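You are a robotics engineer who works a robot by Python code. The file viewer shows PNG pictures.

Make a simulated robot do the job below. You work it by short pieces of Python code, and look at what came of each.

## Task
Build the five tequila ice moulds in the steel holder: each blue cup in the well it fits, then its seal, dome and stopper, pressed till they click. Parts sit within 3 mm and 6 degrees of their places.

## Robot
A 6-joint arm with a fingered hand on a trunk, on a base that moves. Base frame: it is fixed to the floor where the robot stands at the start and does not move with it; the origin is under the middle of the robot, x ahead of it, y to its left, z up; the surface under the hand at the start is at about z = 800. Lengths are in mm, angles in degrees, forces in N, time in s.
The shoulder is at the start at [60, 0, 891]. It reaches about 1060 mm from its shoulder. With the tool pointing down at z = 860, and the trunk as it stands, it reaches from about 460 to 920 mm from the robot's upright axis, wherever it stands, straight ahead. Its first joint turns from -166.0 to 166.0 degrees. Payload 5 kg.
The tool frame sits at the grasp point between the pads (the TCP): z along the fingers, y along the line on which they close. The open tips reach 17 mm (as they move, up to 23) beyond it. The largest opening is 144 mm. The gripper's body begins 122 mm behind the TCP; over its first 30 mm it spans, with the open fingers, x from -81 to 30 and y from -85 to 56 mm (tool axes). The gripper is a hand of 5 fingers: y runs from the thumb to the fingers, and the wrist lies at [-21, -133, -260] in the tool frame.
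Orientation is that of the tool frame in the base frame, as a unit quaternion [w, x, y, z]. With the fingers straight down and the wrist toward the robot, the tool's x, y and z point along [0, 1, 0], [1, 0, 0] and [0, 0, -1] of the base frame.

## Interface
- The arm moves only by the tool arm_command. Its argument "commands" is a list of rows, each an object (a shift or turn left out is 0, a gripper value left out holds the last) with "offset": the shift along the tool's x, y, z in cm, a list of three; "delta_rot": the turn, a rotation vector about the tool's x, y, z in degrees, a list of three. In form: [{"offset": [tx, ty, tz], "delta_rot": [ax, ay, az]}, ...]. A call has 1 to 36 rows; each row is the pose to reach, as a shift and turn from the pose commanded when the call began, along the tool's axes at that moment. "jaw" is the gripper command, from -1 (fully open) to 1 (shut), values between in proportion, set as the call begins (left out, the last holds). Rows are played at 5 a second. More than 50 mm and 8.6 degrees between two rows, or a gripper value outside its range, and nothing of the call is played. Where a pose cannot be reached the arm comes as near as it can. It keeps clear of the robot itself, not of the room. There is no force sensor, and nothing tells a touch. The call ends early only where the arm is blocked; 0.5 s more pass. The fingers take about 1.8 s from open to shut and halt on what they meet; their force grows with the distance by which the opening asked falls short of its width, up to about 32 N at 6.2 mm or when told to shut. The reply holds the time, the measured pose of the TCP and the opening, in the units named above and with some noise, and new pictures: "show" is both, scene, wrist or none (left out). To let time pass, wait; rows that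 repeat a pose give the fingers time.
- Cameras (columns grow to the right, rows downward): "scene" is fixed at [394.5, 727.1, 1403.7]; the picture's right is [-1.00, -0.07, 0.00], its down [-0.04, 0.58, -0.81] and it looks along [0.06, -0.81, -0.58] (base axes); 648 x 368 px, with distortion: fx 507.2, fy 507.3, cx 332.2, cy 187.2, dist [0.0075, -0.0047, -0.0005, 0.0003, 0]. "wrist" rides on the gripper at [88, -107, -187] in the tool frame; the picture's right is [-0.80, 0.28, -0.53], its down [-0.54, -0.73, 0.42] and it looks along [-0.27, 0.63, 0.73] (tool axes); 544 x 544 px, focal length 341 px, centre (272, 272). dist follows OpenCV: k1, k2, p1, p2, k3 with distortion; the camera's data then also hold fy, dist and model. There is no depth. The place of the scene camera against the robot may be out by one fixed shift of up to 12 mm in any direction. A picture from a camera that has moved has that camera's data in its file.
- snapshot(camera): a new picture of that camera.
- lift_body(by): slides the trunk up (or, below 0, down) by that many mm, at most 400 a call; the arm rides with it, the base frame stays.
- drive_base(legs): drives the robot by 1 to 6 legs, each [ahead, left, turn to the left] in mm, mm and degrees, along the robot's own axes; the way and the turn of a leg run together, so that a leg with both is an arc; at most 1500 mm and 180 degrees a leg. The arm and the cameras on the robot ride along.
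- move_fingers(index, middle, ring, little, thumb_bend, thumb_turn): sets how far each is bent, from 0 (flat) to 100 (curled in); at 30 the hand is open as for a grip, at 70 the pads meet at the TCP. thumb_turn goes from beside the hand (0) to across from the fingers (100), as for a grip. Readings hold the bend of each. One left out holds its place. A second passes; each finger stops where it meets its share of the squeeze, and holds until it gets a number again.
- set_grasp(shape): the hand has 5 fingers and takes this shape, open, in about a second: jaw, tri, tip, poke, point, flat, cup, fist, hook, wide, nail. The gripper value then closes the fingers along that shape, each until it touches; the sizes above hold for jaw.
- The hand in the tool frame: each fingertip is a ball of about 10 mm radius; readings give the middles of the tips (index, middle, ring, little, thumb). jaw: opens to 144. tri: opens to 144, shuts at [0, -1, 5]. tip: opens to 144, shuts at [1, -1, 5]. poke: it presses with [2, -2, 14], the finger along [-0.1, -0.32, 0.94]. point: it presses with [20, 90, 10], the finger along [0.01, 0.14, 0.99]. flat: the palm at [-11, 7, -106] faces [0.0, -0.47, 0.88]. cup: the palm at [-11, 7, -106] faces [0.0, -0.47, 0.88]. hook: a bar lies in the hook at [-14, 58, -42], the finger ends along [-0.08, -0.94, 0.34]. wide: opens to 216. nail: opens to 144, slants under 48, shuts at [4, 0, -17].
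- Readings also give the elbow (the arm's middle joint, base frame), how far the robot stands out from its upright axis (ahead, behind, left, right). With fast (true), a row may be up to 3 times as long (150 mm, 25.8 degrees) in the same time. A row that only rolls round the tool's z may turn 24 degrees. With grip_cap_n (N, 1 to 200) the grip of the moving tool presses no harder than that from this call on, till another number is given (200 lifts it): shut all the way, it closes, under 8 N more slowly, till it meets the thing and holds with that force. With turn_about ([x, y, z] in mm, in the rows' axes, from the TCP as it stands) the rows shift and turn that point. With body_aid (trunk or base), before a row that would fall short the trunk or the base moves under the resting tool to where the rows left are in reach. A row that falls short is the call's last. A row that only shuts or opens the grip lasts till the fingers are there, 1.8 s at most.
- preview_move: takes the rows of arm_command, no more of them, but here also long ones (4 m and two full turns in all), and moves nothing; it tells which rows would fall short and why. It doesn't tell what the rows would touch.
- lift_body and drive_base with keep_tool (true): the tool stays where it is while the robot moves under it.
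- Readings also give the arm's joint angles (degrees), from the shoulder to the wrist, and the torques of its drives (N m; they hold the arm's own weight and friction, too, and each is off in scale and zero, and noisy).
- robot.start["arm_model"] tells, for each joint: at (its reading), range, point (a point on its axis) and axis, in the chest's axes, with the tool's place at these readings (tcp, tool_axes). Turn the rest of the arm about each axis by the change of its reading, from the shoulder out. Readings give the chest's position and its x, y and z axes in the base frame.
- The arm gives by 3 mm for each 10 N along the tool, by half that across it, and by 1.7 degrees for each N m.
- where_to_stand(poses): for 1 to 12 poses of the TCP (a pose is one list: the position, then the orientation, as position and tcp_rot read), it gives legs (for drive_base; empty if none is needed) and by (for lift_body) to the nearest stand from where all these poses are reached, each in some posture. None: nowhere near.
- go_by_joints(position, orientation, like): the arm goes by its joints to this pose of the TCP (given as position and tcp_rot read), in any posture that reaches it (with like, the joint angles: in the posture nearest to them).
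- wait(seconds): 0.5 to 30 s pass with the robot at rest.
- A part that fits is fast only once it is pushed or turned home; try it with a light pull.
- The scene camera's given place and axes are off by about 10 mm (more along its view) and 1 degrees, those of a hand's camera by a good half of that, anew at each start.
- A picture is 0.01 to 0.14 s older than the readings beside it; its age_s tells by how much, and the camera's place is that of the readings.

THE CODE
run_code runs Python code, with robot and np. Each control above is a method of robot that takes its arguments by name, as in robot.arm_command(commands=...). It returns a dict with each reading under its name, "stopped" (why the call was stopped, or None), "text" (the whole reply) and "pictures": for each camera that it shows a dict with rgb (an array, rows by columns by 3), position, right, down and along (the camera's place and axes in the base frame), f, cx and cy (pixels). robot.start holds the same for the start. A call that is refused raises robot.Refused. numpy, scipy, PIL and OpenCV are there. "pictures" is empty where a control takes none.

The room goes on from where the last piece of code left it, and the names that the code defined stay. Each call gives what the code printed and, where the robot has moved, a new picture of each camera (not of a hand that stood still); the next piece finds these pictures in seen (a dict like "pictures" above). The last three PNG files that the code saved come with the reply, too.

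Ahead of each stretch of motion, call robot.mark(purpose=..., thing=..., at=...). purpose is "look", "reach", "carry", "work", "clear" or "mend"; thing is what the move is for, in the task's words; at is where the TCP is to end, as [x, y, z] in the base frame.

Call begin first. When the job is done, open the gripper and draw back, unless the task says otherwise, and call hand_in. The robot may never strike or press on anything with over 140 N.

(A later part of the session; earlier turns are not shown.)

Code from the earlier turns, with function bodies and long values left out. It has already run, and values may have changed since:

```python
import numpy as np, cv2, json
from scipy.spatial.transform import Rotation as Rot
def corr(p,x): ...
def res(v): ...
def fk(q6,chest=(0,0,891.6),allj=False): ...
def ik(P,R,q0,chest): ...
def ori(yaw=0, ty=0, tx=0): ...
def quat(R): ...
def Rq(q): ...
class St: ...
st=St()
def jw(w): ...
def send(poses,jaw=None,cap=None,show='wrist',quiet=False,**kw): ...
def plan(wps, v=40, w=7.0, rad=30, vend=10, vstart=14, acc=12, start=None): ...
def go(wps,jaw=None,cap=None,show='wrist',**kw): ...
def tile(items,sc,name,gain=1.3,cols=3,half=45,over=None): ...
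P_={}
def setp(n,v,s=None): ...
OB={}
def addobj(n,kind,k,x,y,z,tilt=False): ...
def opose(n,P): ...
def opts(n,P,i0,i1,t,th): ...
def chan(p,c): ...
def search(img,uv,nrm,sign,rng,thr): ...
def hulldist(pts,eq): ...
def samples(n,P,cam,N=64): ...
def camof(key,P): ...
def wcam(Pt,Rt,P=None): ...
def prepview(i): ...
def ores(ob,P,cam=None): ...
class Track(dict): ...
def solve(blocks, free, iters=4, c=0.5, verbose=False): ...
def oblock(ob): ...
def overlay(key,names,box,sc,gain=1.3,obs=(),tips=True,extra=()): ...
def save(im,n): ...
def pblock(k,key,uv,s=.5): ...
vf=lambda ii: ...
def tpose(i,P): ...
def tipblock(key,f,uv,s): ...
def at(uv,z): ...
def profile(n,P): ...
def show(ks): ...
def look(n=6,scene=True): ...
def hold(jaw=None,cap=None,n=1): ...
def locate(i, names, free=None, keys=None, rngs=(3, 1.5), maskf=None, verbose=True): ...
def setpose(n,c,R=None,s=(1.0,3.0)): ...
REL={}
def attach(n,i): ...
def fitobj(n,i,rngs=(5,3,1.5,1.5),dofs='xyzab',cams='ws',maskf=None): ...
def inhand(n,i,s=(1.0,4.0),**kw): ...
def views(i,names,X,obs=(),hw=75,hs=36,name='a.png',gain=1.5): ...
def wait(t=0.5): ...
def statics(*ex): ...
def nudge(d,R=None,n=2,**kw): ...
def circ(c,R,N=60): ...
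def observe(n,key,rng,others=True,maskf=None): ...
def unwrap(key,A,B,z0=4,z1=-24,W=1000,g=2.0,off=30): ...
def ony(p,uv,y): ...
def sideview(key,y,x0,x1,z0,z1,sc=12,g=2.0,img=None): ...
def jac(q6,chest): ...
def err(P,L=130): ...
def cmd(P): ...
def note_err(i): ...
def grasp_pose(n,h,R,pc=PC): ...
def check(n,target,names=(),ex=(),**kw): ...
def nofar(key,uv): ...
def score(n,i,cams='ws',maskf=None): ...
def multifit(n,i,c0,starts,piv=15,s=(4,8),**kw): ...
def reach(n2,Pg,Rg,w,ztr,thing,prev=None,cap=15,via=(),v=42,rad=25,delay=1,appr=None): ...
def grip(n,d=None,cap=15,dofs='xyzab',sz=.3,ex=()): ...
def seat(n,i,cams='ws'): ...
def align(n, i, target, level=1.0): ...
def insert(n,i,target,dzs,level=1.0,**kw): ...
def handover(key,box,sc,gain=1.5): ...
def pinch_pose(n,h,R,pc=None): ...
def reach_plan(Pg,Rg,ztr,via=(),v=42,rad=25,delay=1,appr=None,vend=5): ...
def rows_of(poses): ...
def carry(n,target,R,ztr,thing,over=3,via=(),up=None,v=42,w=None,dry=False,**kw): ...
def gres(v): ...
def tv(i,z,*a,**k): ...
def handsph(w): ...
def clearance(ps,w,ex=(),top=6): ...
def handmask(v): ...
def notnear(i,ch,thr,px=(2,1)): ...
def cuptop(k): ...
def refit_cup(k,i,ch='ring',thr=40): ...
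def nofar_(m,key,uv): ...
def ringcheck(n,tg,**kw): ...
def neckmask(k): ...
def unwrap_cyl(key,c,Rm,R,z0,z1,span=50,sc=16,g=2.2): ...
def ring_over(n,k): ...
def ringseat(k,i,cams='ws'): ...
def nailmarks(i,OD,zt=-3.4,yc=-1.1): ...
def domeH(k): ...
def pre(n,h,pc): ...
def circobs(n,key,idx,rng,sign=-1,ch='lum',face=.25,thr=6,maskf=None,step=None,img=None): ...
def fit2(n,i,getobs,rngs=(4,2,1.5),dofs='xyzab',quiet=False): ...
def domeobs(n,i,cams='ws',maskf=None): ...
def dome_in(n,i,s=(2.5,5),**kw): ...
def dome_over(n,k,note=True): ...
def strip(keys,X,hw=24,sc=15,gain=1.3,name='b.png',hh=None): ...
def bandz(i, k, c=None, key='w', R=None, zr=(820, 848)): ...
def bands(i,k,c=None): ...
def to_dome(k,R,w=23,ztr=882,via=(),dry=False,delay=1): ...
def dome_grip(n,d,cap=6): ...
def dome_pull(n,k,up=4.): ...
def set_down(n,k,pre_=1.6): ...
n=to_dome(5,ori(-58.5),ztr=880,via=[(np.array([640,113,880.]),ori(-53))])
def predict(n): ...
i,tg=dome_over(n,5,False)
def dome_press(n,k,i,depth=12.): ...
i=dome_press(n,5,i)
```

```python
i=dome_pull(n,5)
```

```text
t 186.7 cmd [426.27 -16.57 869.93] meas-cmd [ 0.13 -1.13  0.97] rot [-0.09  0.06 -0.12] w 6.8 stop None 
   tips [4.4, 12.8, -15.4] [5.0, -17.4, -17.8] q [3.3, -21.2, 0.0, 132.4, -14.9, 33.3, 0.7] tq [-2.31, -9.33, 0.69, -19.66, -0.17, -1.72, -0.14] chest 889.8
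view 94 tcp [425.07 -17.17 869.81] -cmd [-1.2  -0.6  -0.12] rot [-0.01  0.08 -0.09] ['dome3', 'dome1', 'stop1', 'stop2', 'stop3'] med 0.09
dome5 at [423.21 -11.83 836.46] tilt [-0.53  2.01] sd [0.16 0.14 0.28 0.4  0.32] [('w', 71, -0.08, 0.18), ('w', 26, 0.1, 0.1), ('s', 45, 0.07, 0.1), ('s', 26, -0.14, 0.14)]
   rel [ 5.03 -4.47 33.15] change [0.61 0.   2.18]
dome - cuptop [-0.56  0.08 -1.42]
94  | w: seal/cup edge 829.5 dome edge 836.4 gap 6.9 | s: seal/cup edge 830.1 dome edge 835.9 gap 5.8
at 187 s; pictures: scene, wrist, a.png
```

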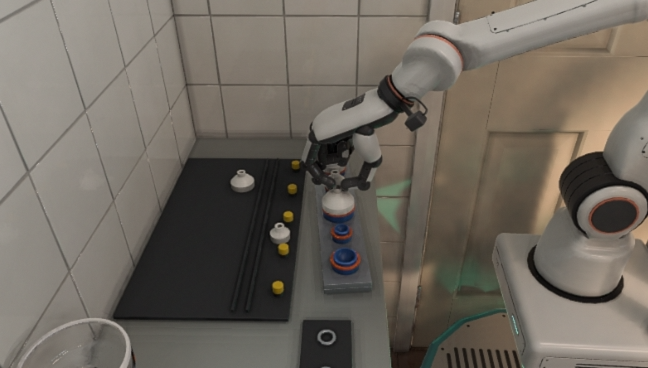

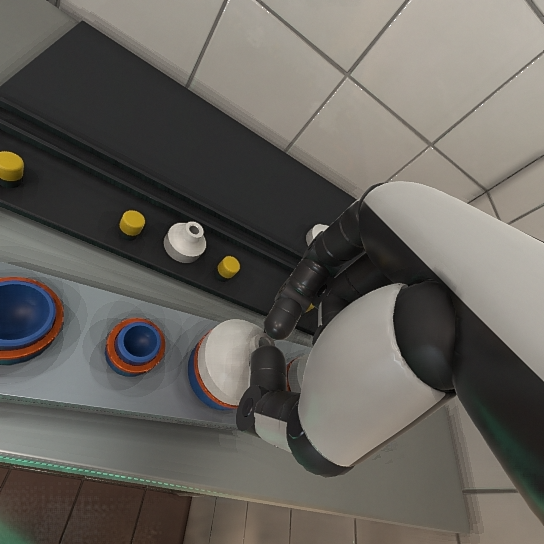

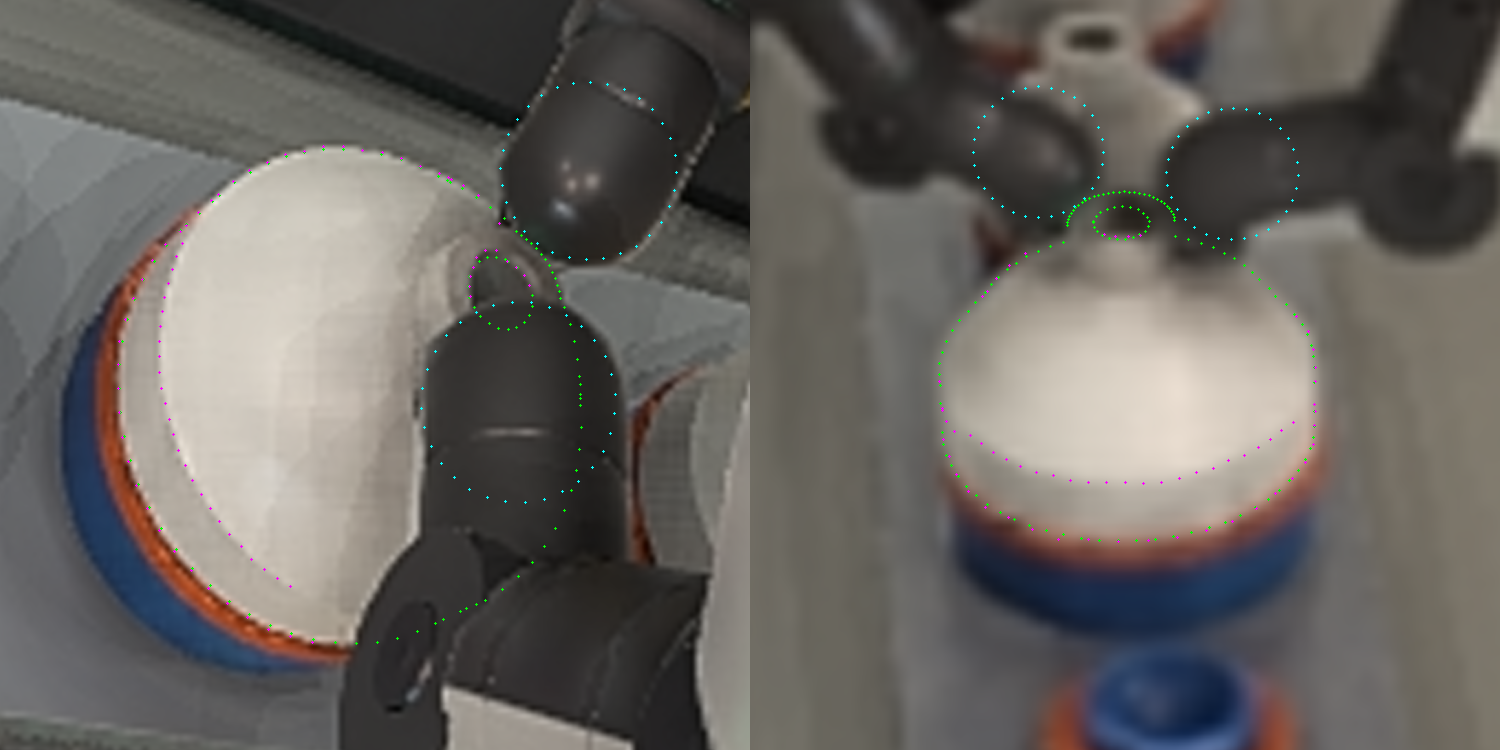

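```python
i=set_down(n,5); dome_in(n,i); print('dome - cuptop',opose(n,P_)[0]-cuptop(5)); OB[n]['placed']=True; OB[n]['hide']=True
NAIL=np.array([4.2,-2.2,-3.4]); ENG=6.2
ps=to_dome(1,ori(0,0,-3),ztr=882,dry=True); print(np.array([p for p,_ in ps]).round(0))
assert abs((opose(n,P_)[0]-cuptop(5))[2]+5)<1
n=to_dome(1,ori(0,0,-3),ztr=882)
i,d=pre(n,domeH(1)-ENG,NAIL)
```

```text
t 187.5 cmd [426.27 -16.57 864.33] meas-cmd [0.03 0.67 2.37] rot [ 0.06 -0.11 -0.02] w 7.5 stop None 
   tips [4.5, 13.6, -15.7] [5.0, -17.4, -17.8] q [3.3, -20.9, 0.0, 132.8, -14.8, 32.4, 1.1] tq [-2.58, -6.99, 0.24, -17.2, -0.17, -1.49, -0.2] chest 890.1
view 95 tcp [425.7  -17.18 866.45] -cmd [-0.57 -0.62  2.12] rot [ 0.03 -0.13 -0.03] ['dome3', 'dome1', 'stop1', 'stop2', 'stop3'] med 0.09
dome5 at [423.3  -11.64 833.74] tilt [-0.52  2.48] sd [0.15 0.14 0.26 0.37 0.29] [('w', 75, -0.02, 0.13), ('w', 28, 0.01, 0.1), ('s', 49, 0.01, 0.11), ('s', 24, 0.05, 0.1)]
   rel [ 5.13 -5.1  32.47] change [ 0.09 -0.63 -0.68]
dome - cuptop [-0.47  0.27 -4.14]
10 {'dome1': (0.9, 6, 9), 'dome5': (13.6, 0, 9), 'ribA': (15.7, 6, 0), 'holder': (20.9, 6, 11), 'ribB': (21.3, 6, 2), 'stop3': (23.3, 6, 9)}
[[426. -17. 864.]
 [426. -17. 871.]
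 [432. -13. 882.]
 [454.   1. 882.]
 [483.  19. 882.]
 [511.  37. 882.]
 [526.  46. 865.]
 [526.  46. 841.]
 [526.  46. 827.]
 [526.  46. 823.]]
10 {'dome1': (0.9, 6, 9), 'dome5': (13.6, 0, 9), 'ribA': (15.7, 6, 0), 'holder': (20.9, 6, 11), 'ribB': (21.3, 6, 2), 'stop3': (23.3, 6, 9)}
t 190.6 cmd [526.24  46.06 822.84] meas-cmd [ 0.76  0.74 -0.54] rot [-0.08 -0.16  0.08] w 23.8 stop None 
   tips [3.2, 23.4, -14.3] [2.6, -22.7, -16.5] q [-3.5, -1.0, 0.0, 120.7, -12.9, 23.6, 3.1] tq [-2.24, -18.41, 0.2, -18.01, -0.19, -1.69, -0.2] chest 890.0
view 96 tcp [526.64  46.   822.33] -cmd [ 0.4  -0.06 -0.51] rot [-0.12 -0.08 -0.08] ['stop1', 'stop2', 'stop4', 'stop5'] med 0.09
dome1 at [523.23  50.07 805.36] tilt [-0.03 -0.06] sd [0.13 0.11 0.17 0.24 0.23] [('w', 102, 0.11), ('s', 66, 0.15)]
shift wanted [-1.04 -0.14  0.39] tool [-0.15 -1.02 -0.44]
at 191 s; pictures: scene, wrist, a.png
```

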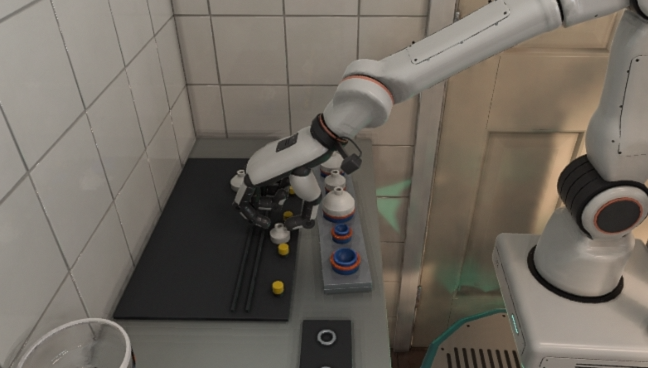

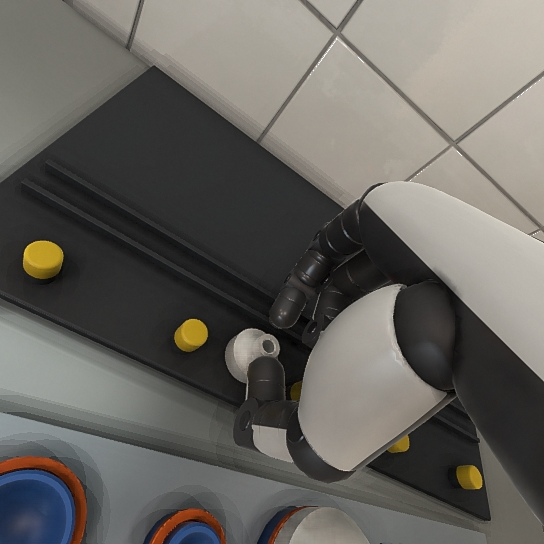

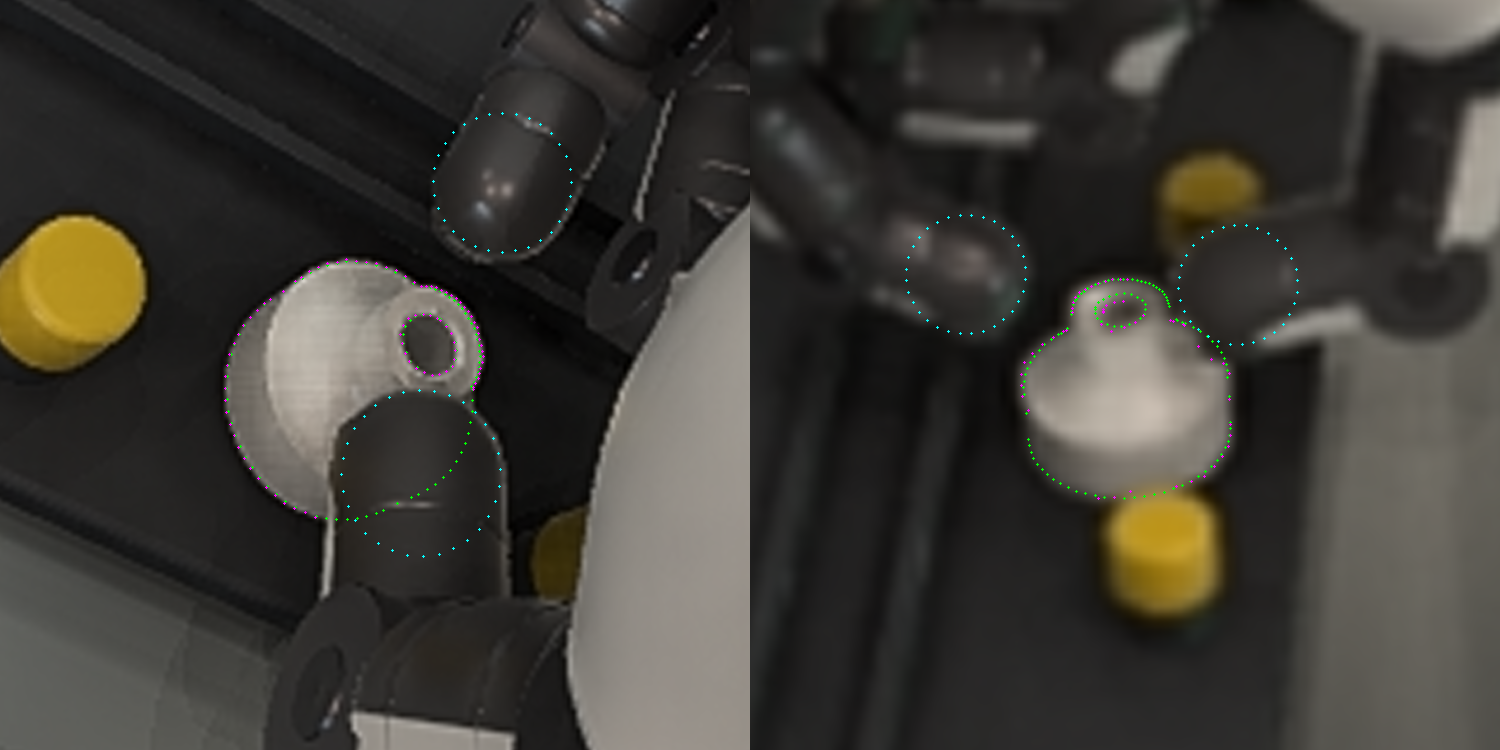

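```python
i=dome_grip(n,np.zeros(3))
setpose('dome5',cuptop(5)-[0,0,5.3],None,(.5,1)); setpose('dome2',cuptop(2)-[0,0,5.3],None,(.5,1)); setpose('dome4',cuptop(4)-[0,0,5.3],None,(.5,1))
def predict(n,tx=0.):
    H=domeH(n[-1]); r=REL[n][0]; ax=REL[n][1]@np.array([0,0,1.]); top=r+ax*H; top=np.array([top[0]+.5,top[1]-.4,-5.8])
    tilt=Rot.from_euler('x',tx,degrees=True).as_matrix(); REL[n]=(top-tilt@ax*H,tilt@REL[n][1]); print('pred',REL[n][0])
predict(n)
ps=carry(n,cuptop(1),ori(0,0,-3),872,'dome 1',over=3.5,rad=22,v=34,dry=True); print(np.array([p for p,_ in ps]).round(0))
print(clearance([(ps[-1][0]-[0,0,11],ps[-1][1])],9,[n]))
```

```text
t 191.7 cmd [526.24  46.06 822.84] meas-cmd [ 0.56  0.64 -0.44] rot [-0.08 -0.16 -0.  ] w 10.2 stop None 
   tips [4.3, 14.5, -15.3] [2.9, -17.4, -18.8] q [-3.5, -1.1, 0.0, 120.7, -12.9, 23.6, 3.2] tq [-2.19, -17.24, 0.64, -17.91, -0.14, -1.75, -0.15] chest 889.9
view 97 tcp [526.43  45.89 822.49] -cmd [ 0.18 -0.17 -0.35] rot [-0.11 -0.08 -0.12] ['stop1', 'stop2', 'stop4', 'stop5'] med 0.1
dome1 at [524.46  50.27 805.29] tilt [-0.02 -0.34] sd [0.17 0.14 0.23 0.48 0.42] [('w', 82, -0.02, 0.12), ('w', 18, 0.09, 0.13), ('s', 36, 0.13, 0.25), ('s', 15, 0.0, 0.09)]
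rel [ 4.41 -2.9  17.06] spout top in tool z -9.762576644264438
pred [ 4.91 -3.3  21.  ]
8 {'ribA': (24.9, 0, 0), 'stop3': (25.9, 0, 9), 'cup1': (27.0, 7, 9), 'ribB': (29.5, 0, 2), 'dome5': (30.5, 7, 23), 'holder': (31.3, 0, 11)}
[[526.  46. 831.]
 [526.  46. 851.]
 [515.  47. 871.]
 [483.  48. 874.]
 [449.  50. 876.]
 [422.  52. 877.]
 [417.  52. 866.]
 [417.  52. 862.]]
{'cup1': (16.1, 0, 9), 'dome5': (20.8, 0, 23), 'ring1': (21.5, 0, 9), 'holder': (37.3, 0, 9), 'ring5': (38.3, 0, 0), 'cup5': (39.3, 0, 0)}
at 192 s; pictures: scene, wrist, a.png
```

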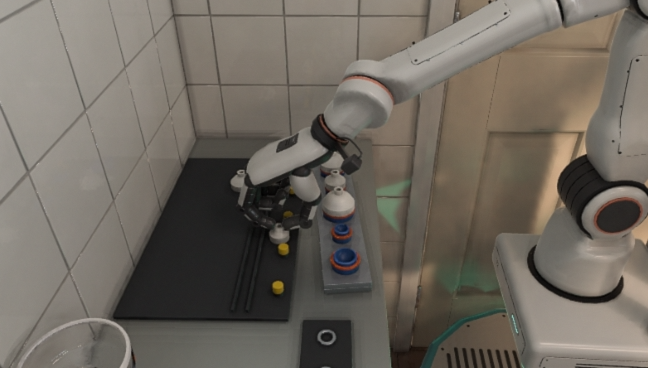

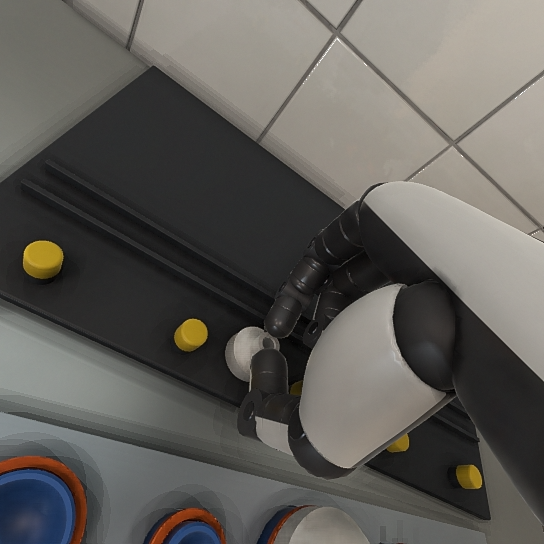

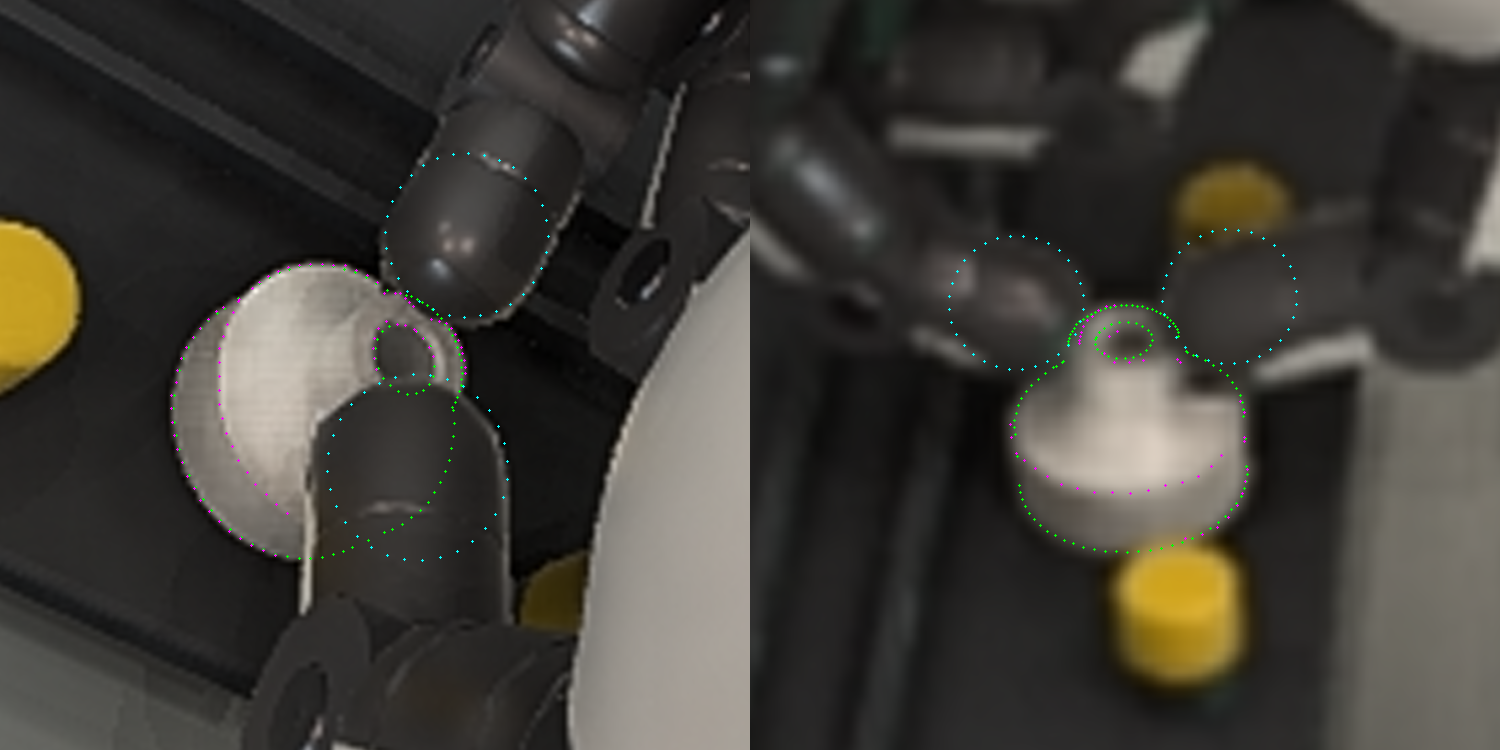

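```python
carry(n,cuptop(1),ori(0,0,-3),872,'dome 1',over=3.5,rad=22,v=34)
i,tg=dome_over(n,1)
```

```text
8 {'ribA': (24.9, 0, 0), 'stop3': (25.9, 0, 9), 'cup1': (27.0, 7, 9), 'ribB': (29.5, 0, 2), 'dome5': (30.5, 7, 23), 'holder': (31.3, 0, 11)}
t 193.8 cmd [416.78  52.11 862.34] meas-cmd [ 0.32 -0.31 -0.34] rot [-0.08 -0.16 -0.  ] w 6.0 stop None 
   tips [4.7, 11.5, -15.1] [3.3, -16.1, -18.5] q [-5.9, -21.8, 0.0, 134.0, -16.8, 32.6, 3.7] tq [-2.07, -8.46, 0.37, -19.34, -0.25, -1.69, -0.26] chest 890.0
view 98 tcp [416.6   51.68 861.95] -cmd [-0.18 -0.43 -0.39] rot [-0.08 -0.16 -0.04] ['stop1', 'stop2'] med 0.08
dome1 at [413.35  56.18 841.19] tilt [0.33 3.07] sd [0.22 0.16 0.34 0.65 0.66] [('w', 59, 0.0, 0.1), ('w', 9, 0.18, 0.22), ('s', 49, 0.12, 0.43), ('s', 13, 0.11, 0.11)]
   rel [ 4.53 -4.39 20.54] change [-0.38 -1.09 -0.46]
dome - cuptop [0.14 0.1  3.32]
at 194 s; pictures: scene, wrist, a.png
```

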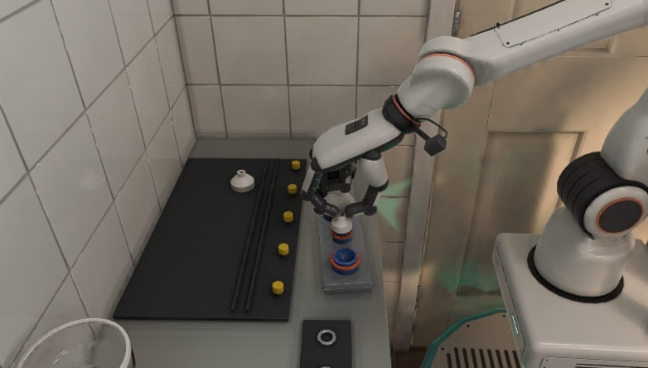

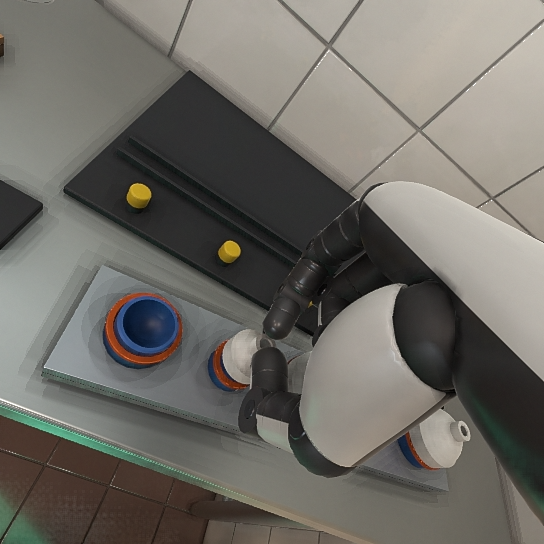

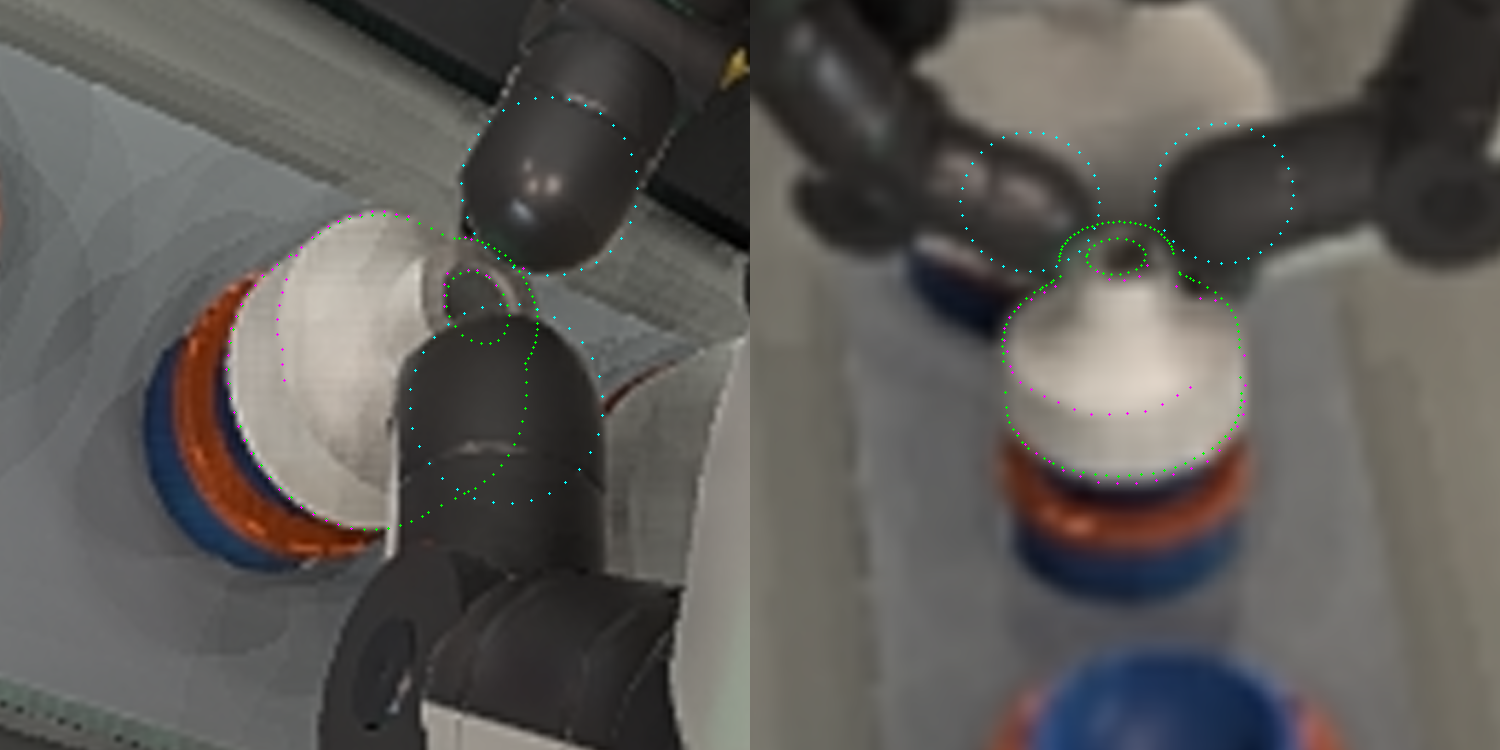

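```python
robot.mark(purpose='carry',thing='dome 1',at=[float(x) for x in st.P+tg-opose(n,P_)[0]-[0,0,2]])
insert(n,i,tg,(2.3,0.6,-2),level=0.8)
i,tg=dome_over(n,1,False)
```

```text
t 194.9 cmd [415.75  52.1  857.16] meas-cmd [-0.55 -0.9   1.04] rot [-0.14  0.18 -0.01] w 6.0 stop None 
   tips [4.7, 11.5, -15.1] [3.3, -16.1, -18.5] q [-6.3, -23.1, 0.0, 136.4, -18.3, 28.9, 7.1] tq [-2.59, -9.14, 0.44, -18.6, -0.33, -1.74, -0.17] chest 890.0
view 99 tcp [415.33  51.56 857.39] -cmd [-0.42 -0.55  0.23] rot [-0.13  0.21 -0.1 ] ['stop1', 'stop2'] med 0.07
dome1 at [412.94  56.04 836.47] tilt [0.29 0.88] sd [0.22 0.16 0.31 0.62 0.59] [('w', 63, -0.01, 0.13), ('w', 9, 0.1, 0.1), ('s', 46, 0.13, 0.16), ('s', 13, 0.16, 0.16)]
   rel [ 4.62 -4.29 20.58] change [0.09 0.09 0.04]
dome - cuptop [-0.27 -0.04 -1.4 ]
at 195 s; pictures: scene, wrist, a.png
```

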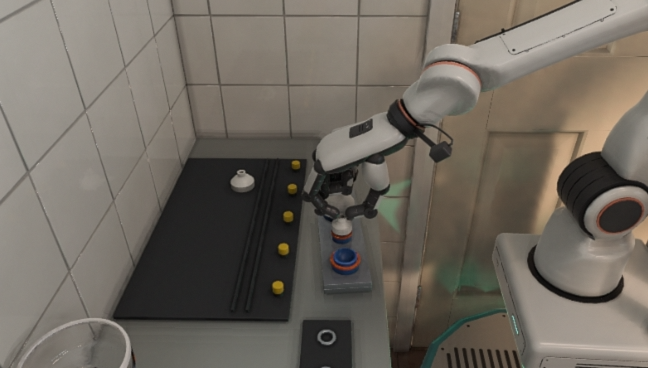

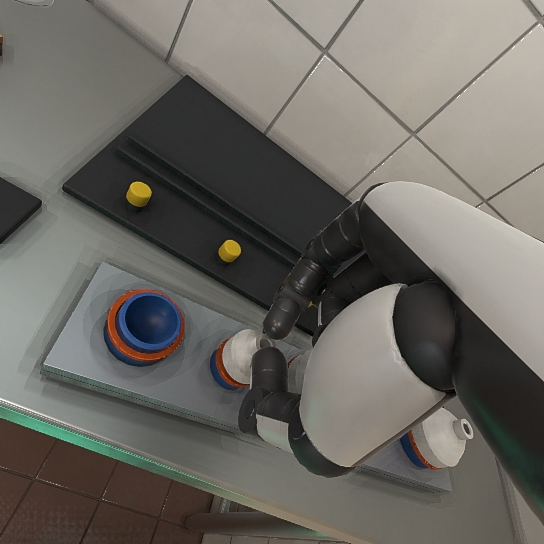

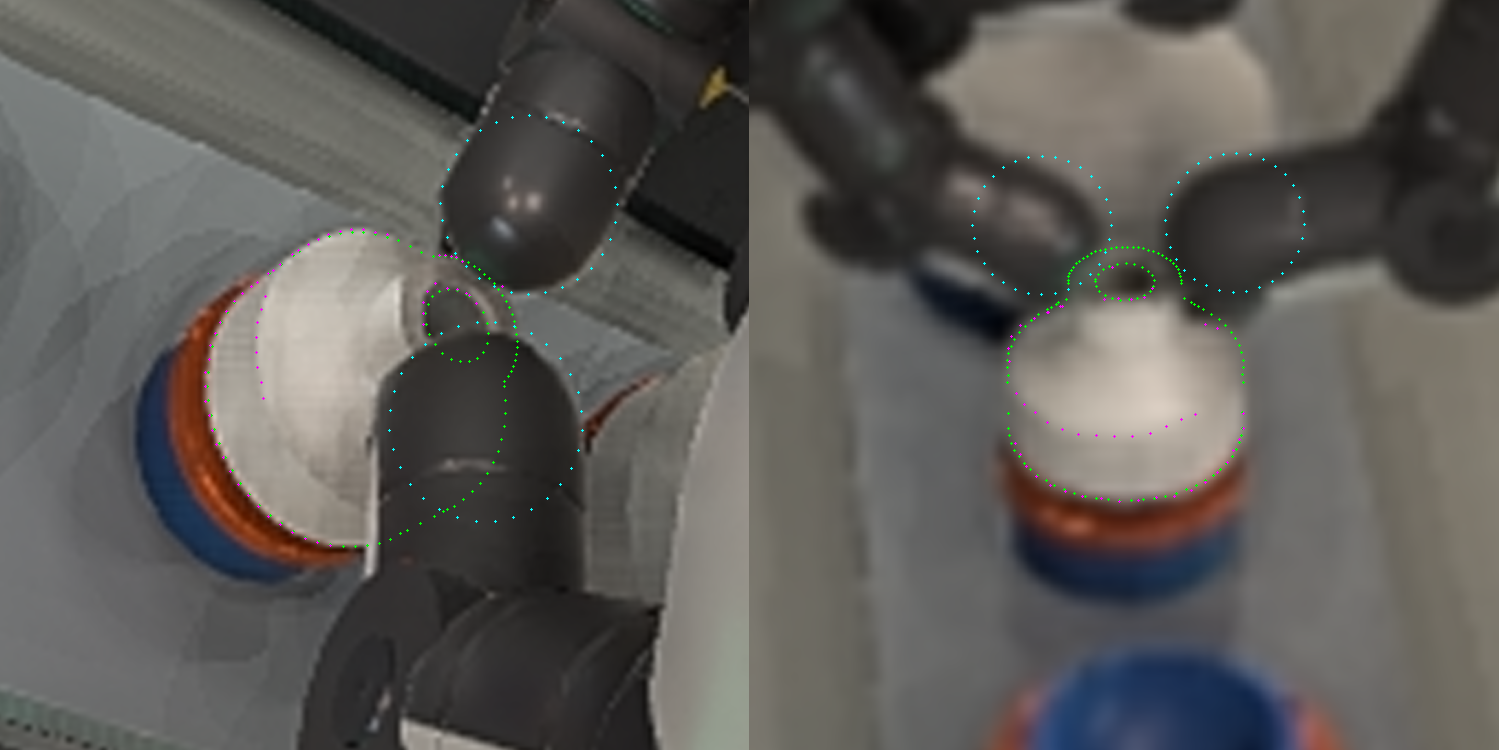

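```python
i=dome_press(n,1,i)
dd=opose(n,P_)[0]-cuptop(1)
if abs(dd[2]+5.3)<.7 and np.hypot(P_[n+'.a'],P_[n+'.b'])<2.5:
    i=dome_pull(n,1)
```

```text
t 196.4 cmd [415.05  53.08 841.26] meas-cmd [ 2.65 -0.38 10.64] rot [ 0.01 -0.47  0.16] w 9.5 stop None 
   tips [6.0, 13.4, -15.6] [2.9, -17.3, -19.0] q [-6.4, -22.9, 0.0, 137.6, -18.3, 26.6, 8.5] tq [-2.77, -1.07, 0.02, -8.47, 0.08, 0.41, -0.49] chest 890.6
view 100 tcp [415.73  52.59 850.66] -cmd [ 0.68 -0.48  9.41] rot [ 0.07 -0.43  0.05] ['stop1', 'stop2'] med 0.09
dome1 at [413.07  56.79 832.58] tilt [-0.74 -0.75] sd [0.23 0.16 0.32 0.58 0.56] [('w', 69, -0.0, 0.15), ('w', 9, 0.19, 0.29), ('s', 40, 0.16, 0.25), ('s', 13, 0.18, 0.28)]
   rel [ 4.26 -4.49 17.7 ] change [-0.35 -0.2  -2.88]
dome - cuptop [-0.14  0.72 -5.29]
100  | w: seal/cup edge 827.0 dome edge 832.2 gap 5.2 | s: seal/cup edge 826.5 dome edge 831.9 gap 5.4
t 197.6 cmd [415.61  52.28 857.26] meas-cmd [ 0.19 -0.38 -0.16] rot [-0.14  0.02 -0.01] w 5.1 stop None 
   tips [5.8, 12.3, -15.1] [3.7, -16.8, -16.8] q [-6.3, -23.2, 0.0, 136.6, -18.0, 28.8, 6.8] tq [-2.05, -8.79, 0.7, -19.32, -0.23, -1.65, -0.24] chest 890.4
view 101 tcp [415.02  51.67 856.68] -cmd [-0.59 -0.61 -0.58] rot [-0.04  0.02 -0.01] ['stop1', 'stop2'] med 0.07
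dome1 at [413.32  56.05 835.44] tilt [ 0.33 -1.75] sd [0.22 0.16 0.3  0.58 0.61] [('w', 64, 0.05, 0.17), ('w', 11, 0.1, 0.21), ('s', 59, 0.28, 0.39), ('s', 13, 0.09, 0.09)]
   rel [ 4.5  -3.7  20.96] change [0.23 0.79 3.26]
dome - cuptop [ 0.11 -0.02 -2.43]
101  | w: seal/cup edge 829.9 dome edge 835.2 gap 5.3 | s: seal/cup edge 829.4 dome edge 835.3 gap 5.9
at 198 s; pictures: scene, wrist, a.png
```

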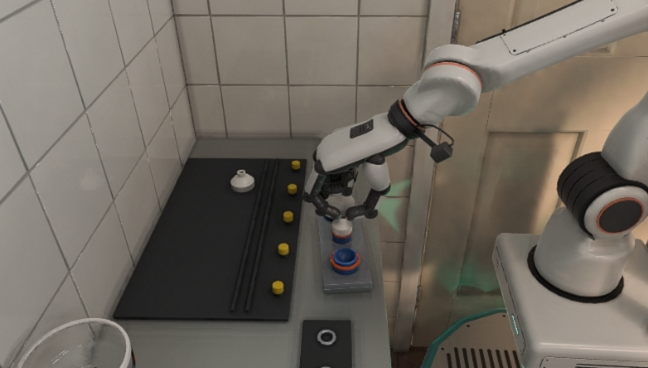

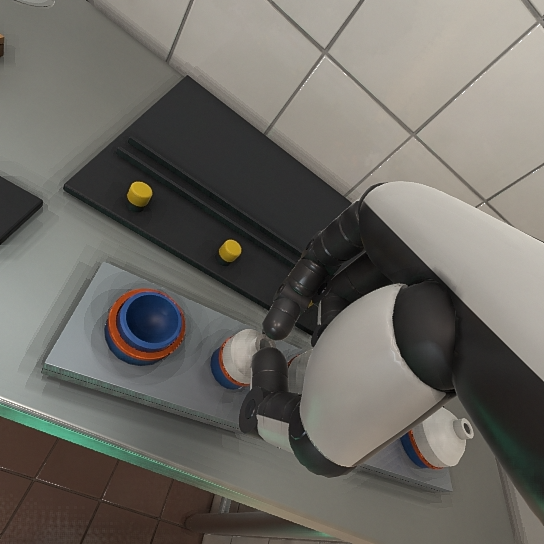

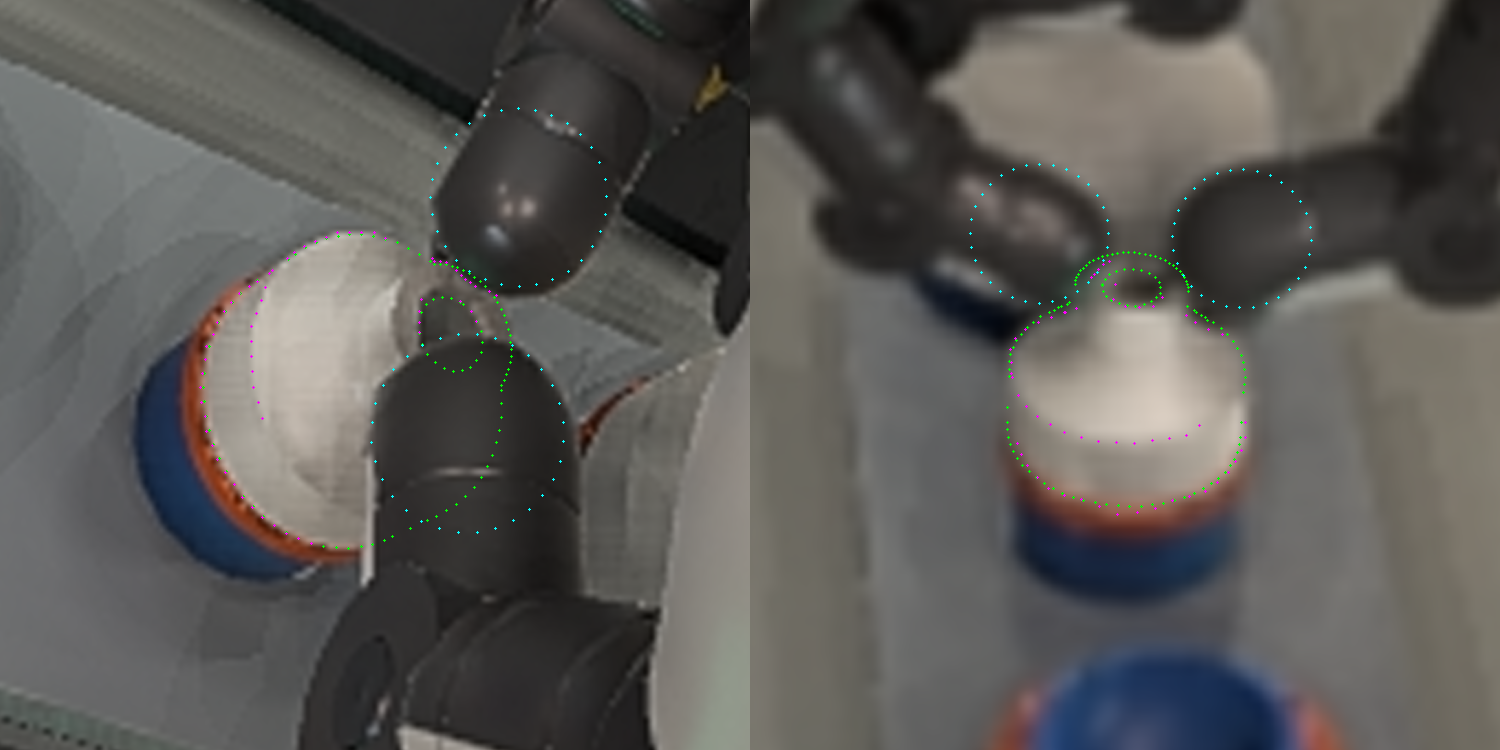

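```python
i=set_down(n,1); dome_in(n,i); dd=opose(n,P_)[0]-cuptop(1); print('dome - cuptop',dd); OB[n]['placed']=True; OB[n]['hide']=True
setpose(n,cuptop(1)-[0,0,5.3],None,(.5,1))
ps=to_dome(3,ori(0,0,-3),ztr=884,dry=True); print(np.array([p for p,_ in ps]).round(0))
cl=clearance(ps[3:],23,['dome3']); assert abs(dd[2]+5)<1 and min(v[0] for v in cl.values())>8
n=to_dome(3,ori(0,0,-3),ztr=884)
i,d=pre(n,domeH(3)-ENG,NAIL)
```

```text
t 198.4 cmd [415.61  52.28 851.66] meas-cmd [-0.41 -0.88  1.34] rot [ 0.1  -0.06  0.08] w 5.8 stop None 
   tips [5.8, 12.3, -15.1] [3.7, -16.8, -16.8] q [-6.3, -22.9, 0.0, 137.0, -18.1, 27.8, 7.5] tq [-2.01, -6.53, 0.87, -16.9, -0.27, -1.15, -0.26] chest 890.5
view 102 tcp [415.57  51.65 853.11] -cmd [-0.04 -0.63  1.45] rot [ 0.1  -0.08  0.  ] ['stop1', 'stop2'] med 0.07
dome1 at [413.79  56.12 832.52] tilt [-0.06 -1.71] sd [0.19 0.16 0.27 0.56 0.55] [('w', 65, -0.02, 0.1), ('w', 11, 0.1, 0.1), ('s', 55, 0.08, 0.27), ('s', 13, 0.1, 0.1)]
   rel [ 4.52 -3.76 20.31] change [ 0.02 -0.06 -0.64]
dome - cuptop [ 0.58  0.04 -5.35]
14 {'dome3': (1.9, 10, 9), 'dome5': (19.5, 2, 11), 'ribB': (22.5, 10, 9), 'ribA': (24.6, 10, 11), 'dome1': (26.7, 0, 9), 'stop4': (45.9, 10, 11)}
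[[ 416.   52.  852.]
 [ 416.   52.  859.]
 [ 417.   52.  876.]
 [ 433.   39.  884.]
 [ 461.   17.  884.]
 [ 490.   -5.  884.]
 [ 519.  -27.  884.]
 [ 547.  -49.  884.]
 [ 576.  -71.  884.]
 [ 604.  -93.  884.]
 [ 624. -108.  873.]
 [ 626. -109.  849.]
 [ 626. -109.  834.]
 [ 626. -109.  829.]]
14 {'dome3': (1.9, 10, 9), 'dome5': (19.5, 2, 11), 'ribB': (22.5, 10, 9), 'ribA': (24.6, 10, 11), 'dome1': (26.7, 0, 9), 'stop4': (45.9, 10, 11)}
t 203.1 cmd [ 625.62 -108.98  829.04] meas-cmd [-0.92 -0.62 -0.14] rot [ 0.   -0.08 -0.16] w 23.8 stop None 
   tips [2.7, 22.2, -15.9] [2.9, -22.7, -18.3] q [14.6, 15.7, 0.0, 99.3, 12.5, 31.7, -37.7] tq [-1.29, -24.64, 0.46, -19.07, 0.74, -1.28, -0.22] chest 891.8
view 103 tcp [ 624.32 -109.75  829.55] -cmd [-1.29 -0.77  0.5 ] rot [ 0.06 -0.09 -0.1 ] ['stop4'] med 0.05
dome3 at [ 623.78 -105.84  805.35] tilt [-0.03 -0.13] sd [0.13 0.11 0.16 0.22 0.2 ] [('w', 105, 0.16), ('s', 87, 0.15)]
shift wanted [ 1.84 -0.3  -0.79] tool [-0.3   1.79  0.89]
at 203 s; pictures: scene, wrist, a.png
```

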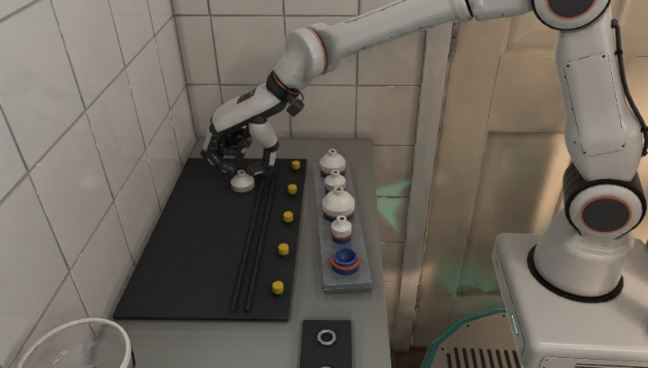

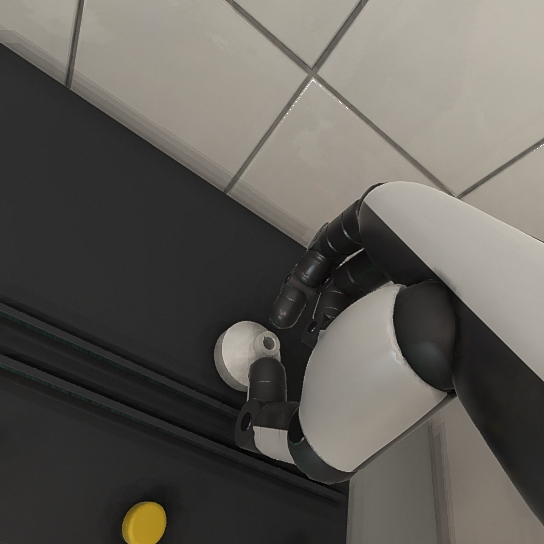

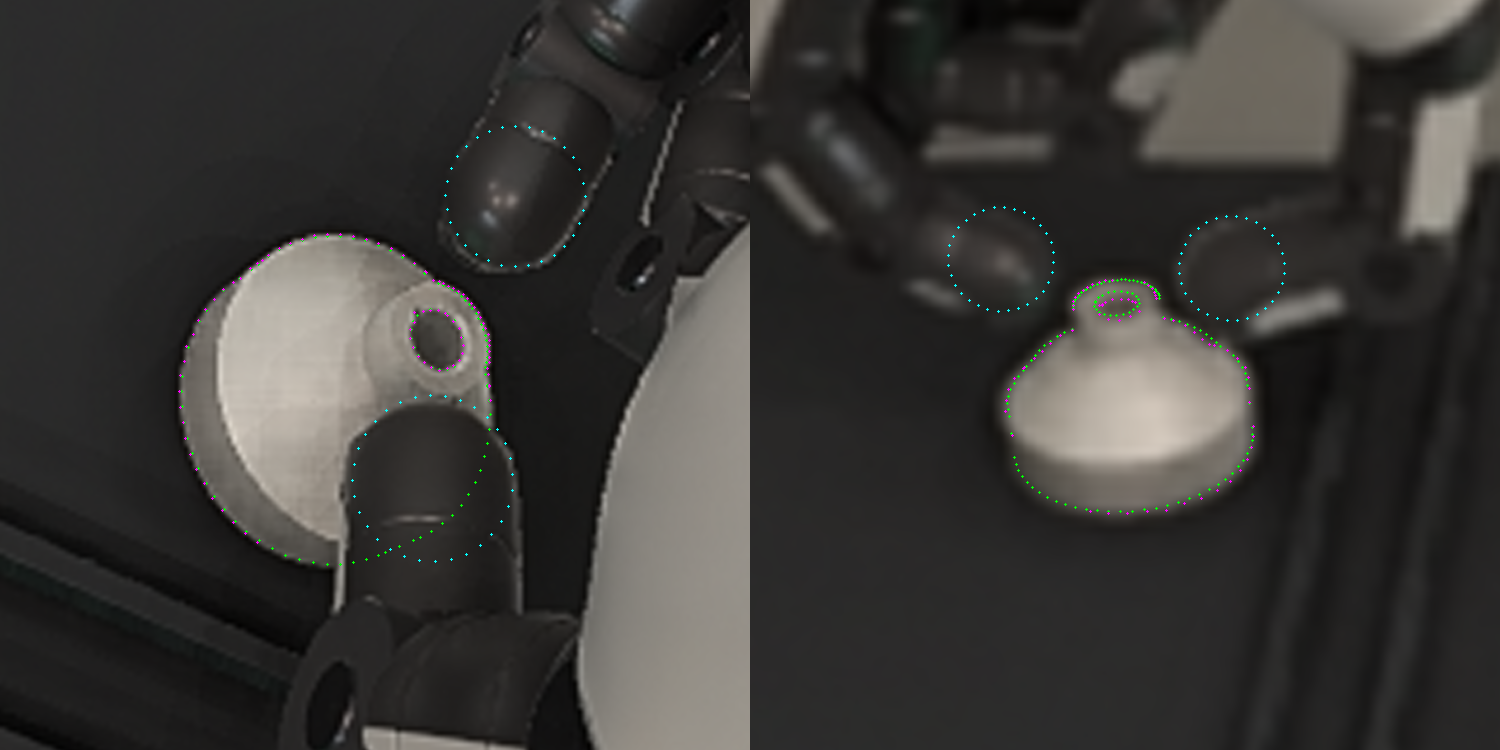

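```python
i=dome_grip(n,np.zeros(3))
assert 7<st.last['width']<12 and abs(REL[n][0][0]-4.3)<1.6
predict(n,2.0)
ps=carry(n,cuptop(3),ori(0,0,-5),890,'dome 3',over=3.5,rad=22,v=36,dry=True); print(np.array([p for p,_ in ps]).round(0))
carry(n,cuptop(3),ori(0,0,-5),890,'dome 3',over=3.5,rad=22,v=36)
i,tg=dome_over(n,3)
```

```text
t 204.6 cmd [ 625.62 -108.98  829.04] meas-cmd [-0.72 -1.12 -0.04] rot [ 0.   -0.08 -0.16] w 9.2 stop None 
   tips [5.8, 13.7, -15.6] [2.6, -18.3, -18.0] q [14.6, 15.8, 0.0, 99.2, 12.6, 31.8, -37.7] tq [-2.3, -25.19, 0.22, -18.13, 0.53, -1.16, -0.23] chest 891.8
view 104 tcp [ 624.64 -110.23  829.58] -cmd [-0.98 -1.25  0.54] rot [ 0.07 -0.09 -0.11] ['stop4'] med 0.04
dome3 at [ 622.51 -105.73  805.26] tilt [ 0.02 -0.25] sd [0.15 0.13 0.22 0.41 0.33] [('w', 84, -0.1, 0.16), ('w', 24, 0.05, 0.11), ('s', 57, 0.01, 0.19), ('s', 18, -0.2, 0.2)]
rel [ 4.46 -3.44 24.17] spout top in tool z -8.714535963932587
pred [ 4.96 -4.99 26.97]
15 {'ribB': (31.0, 0, 11), 'cup3': (33.1, 14, 9), 'ribA': (34.1, 0, 11), 'dome1': (37.2, 9, 11), 'ring3': (38.3, 14, 9), 'dome5': (44.4, 7, 11)}
[[ 626. -109.  836.]
 [ 626. -109.  855.]
 [ 624. -107.  881.]
 [ 607.  -89.  890.]
 [ 584.  -65.  890.]
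 [ 561.  -41.  890.]
 [ 538.  -17.  890.]
 [ 515.    7.  890.]
 [ 492.   32.  890.]
 [ 469.   56.  890.]
 [ 447.   80.  890.]
 [ 424.  104.  890.]
 [ 409.  120.  886.]
 [ 408.  121.  872.]
 [ 408.  121.  869.]]
15 {'ribB': (31.0, 0, 11), 'cup3': (33.1, 14, 9), 'ribA': (34.1, 0, 11), 'dome1': (37.2, 9, 11), 'ring3': (38.3, 14, 9), 'dome5': (44.4, 7, 11)}
t 208.6 cmd [407.82 120.64 868.77] meas-cmd [ 0.28 -0.54 -0.57] rot [-0.17  0.14  0.07] w 6.6 stop None 
   tips [5.2, 12.3, -15.1] [2.9, -17.2, -17.2] q [-19.3, -22.1, 0.0, 133.9, -34.7, 35.4, 27.8] tq [-1.88, -8.86, 0.69, -19.19, -0.71, -1.61, -0.2] chest 890.9
view 105 tcp [407.52 120.29 868.54] -cmd [-0.3  -0.35 -0.23] rot [-0.13  0.17  0.13] ['stop1', 'stop2'] med 0.08
dome3 at [404.42 125.33 842.86] tilt [-0.27 -0.27] sd [0.15 0.13 0.23 0.43 0.34] [('w', 76, -0.03, 0.1), ('w', 20, 0.28, 0.28), ('s', 49, -0.11, 0.3), ('s', 22, -0.06, 0.1)]
   rel [ 5.1  -5.24 25.32] change [ 0.14 -0.25 -1.65]
dome - cuptop [0.47 0.63 4.97]
at 209 s; pictures: scene, wrist, a.png
```

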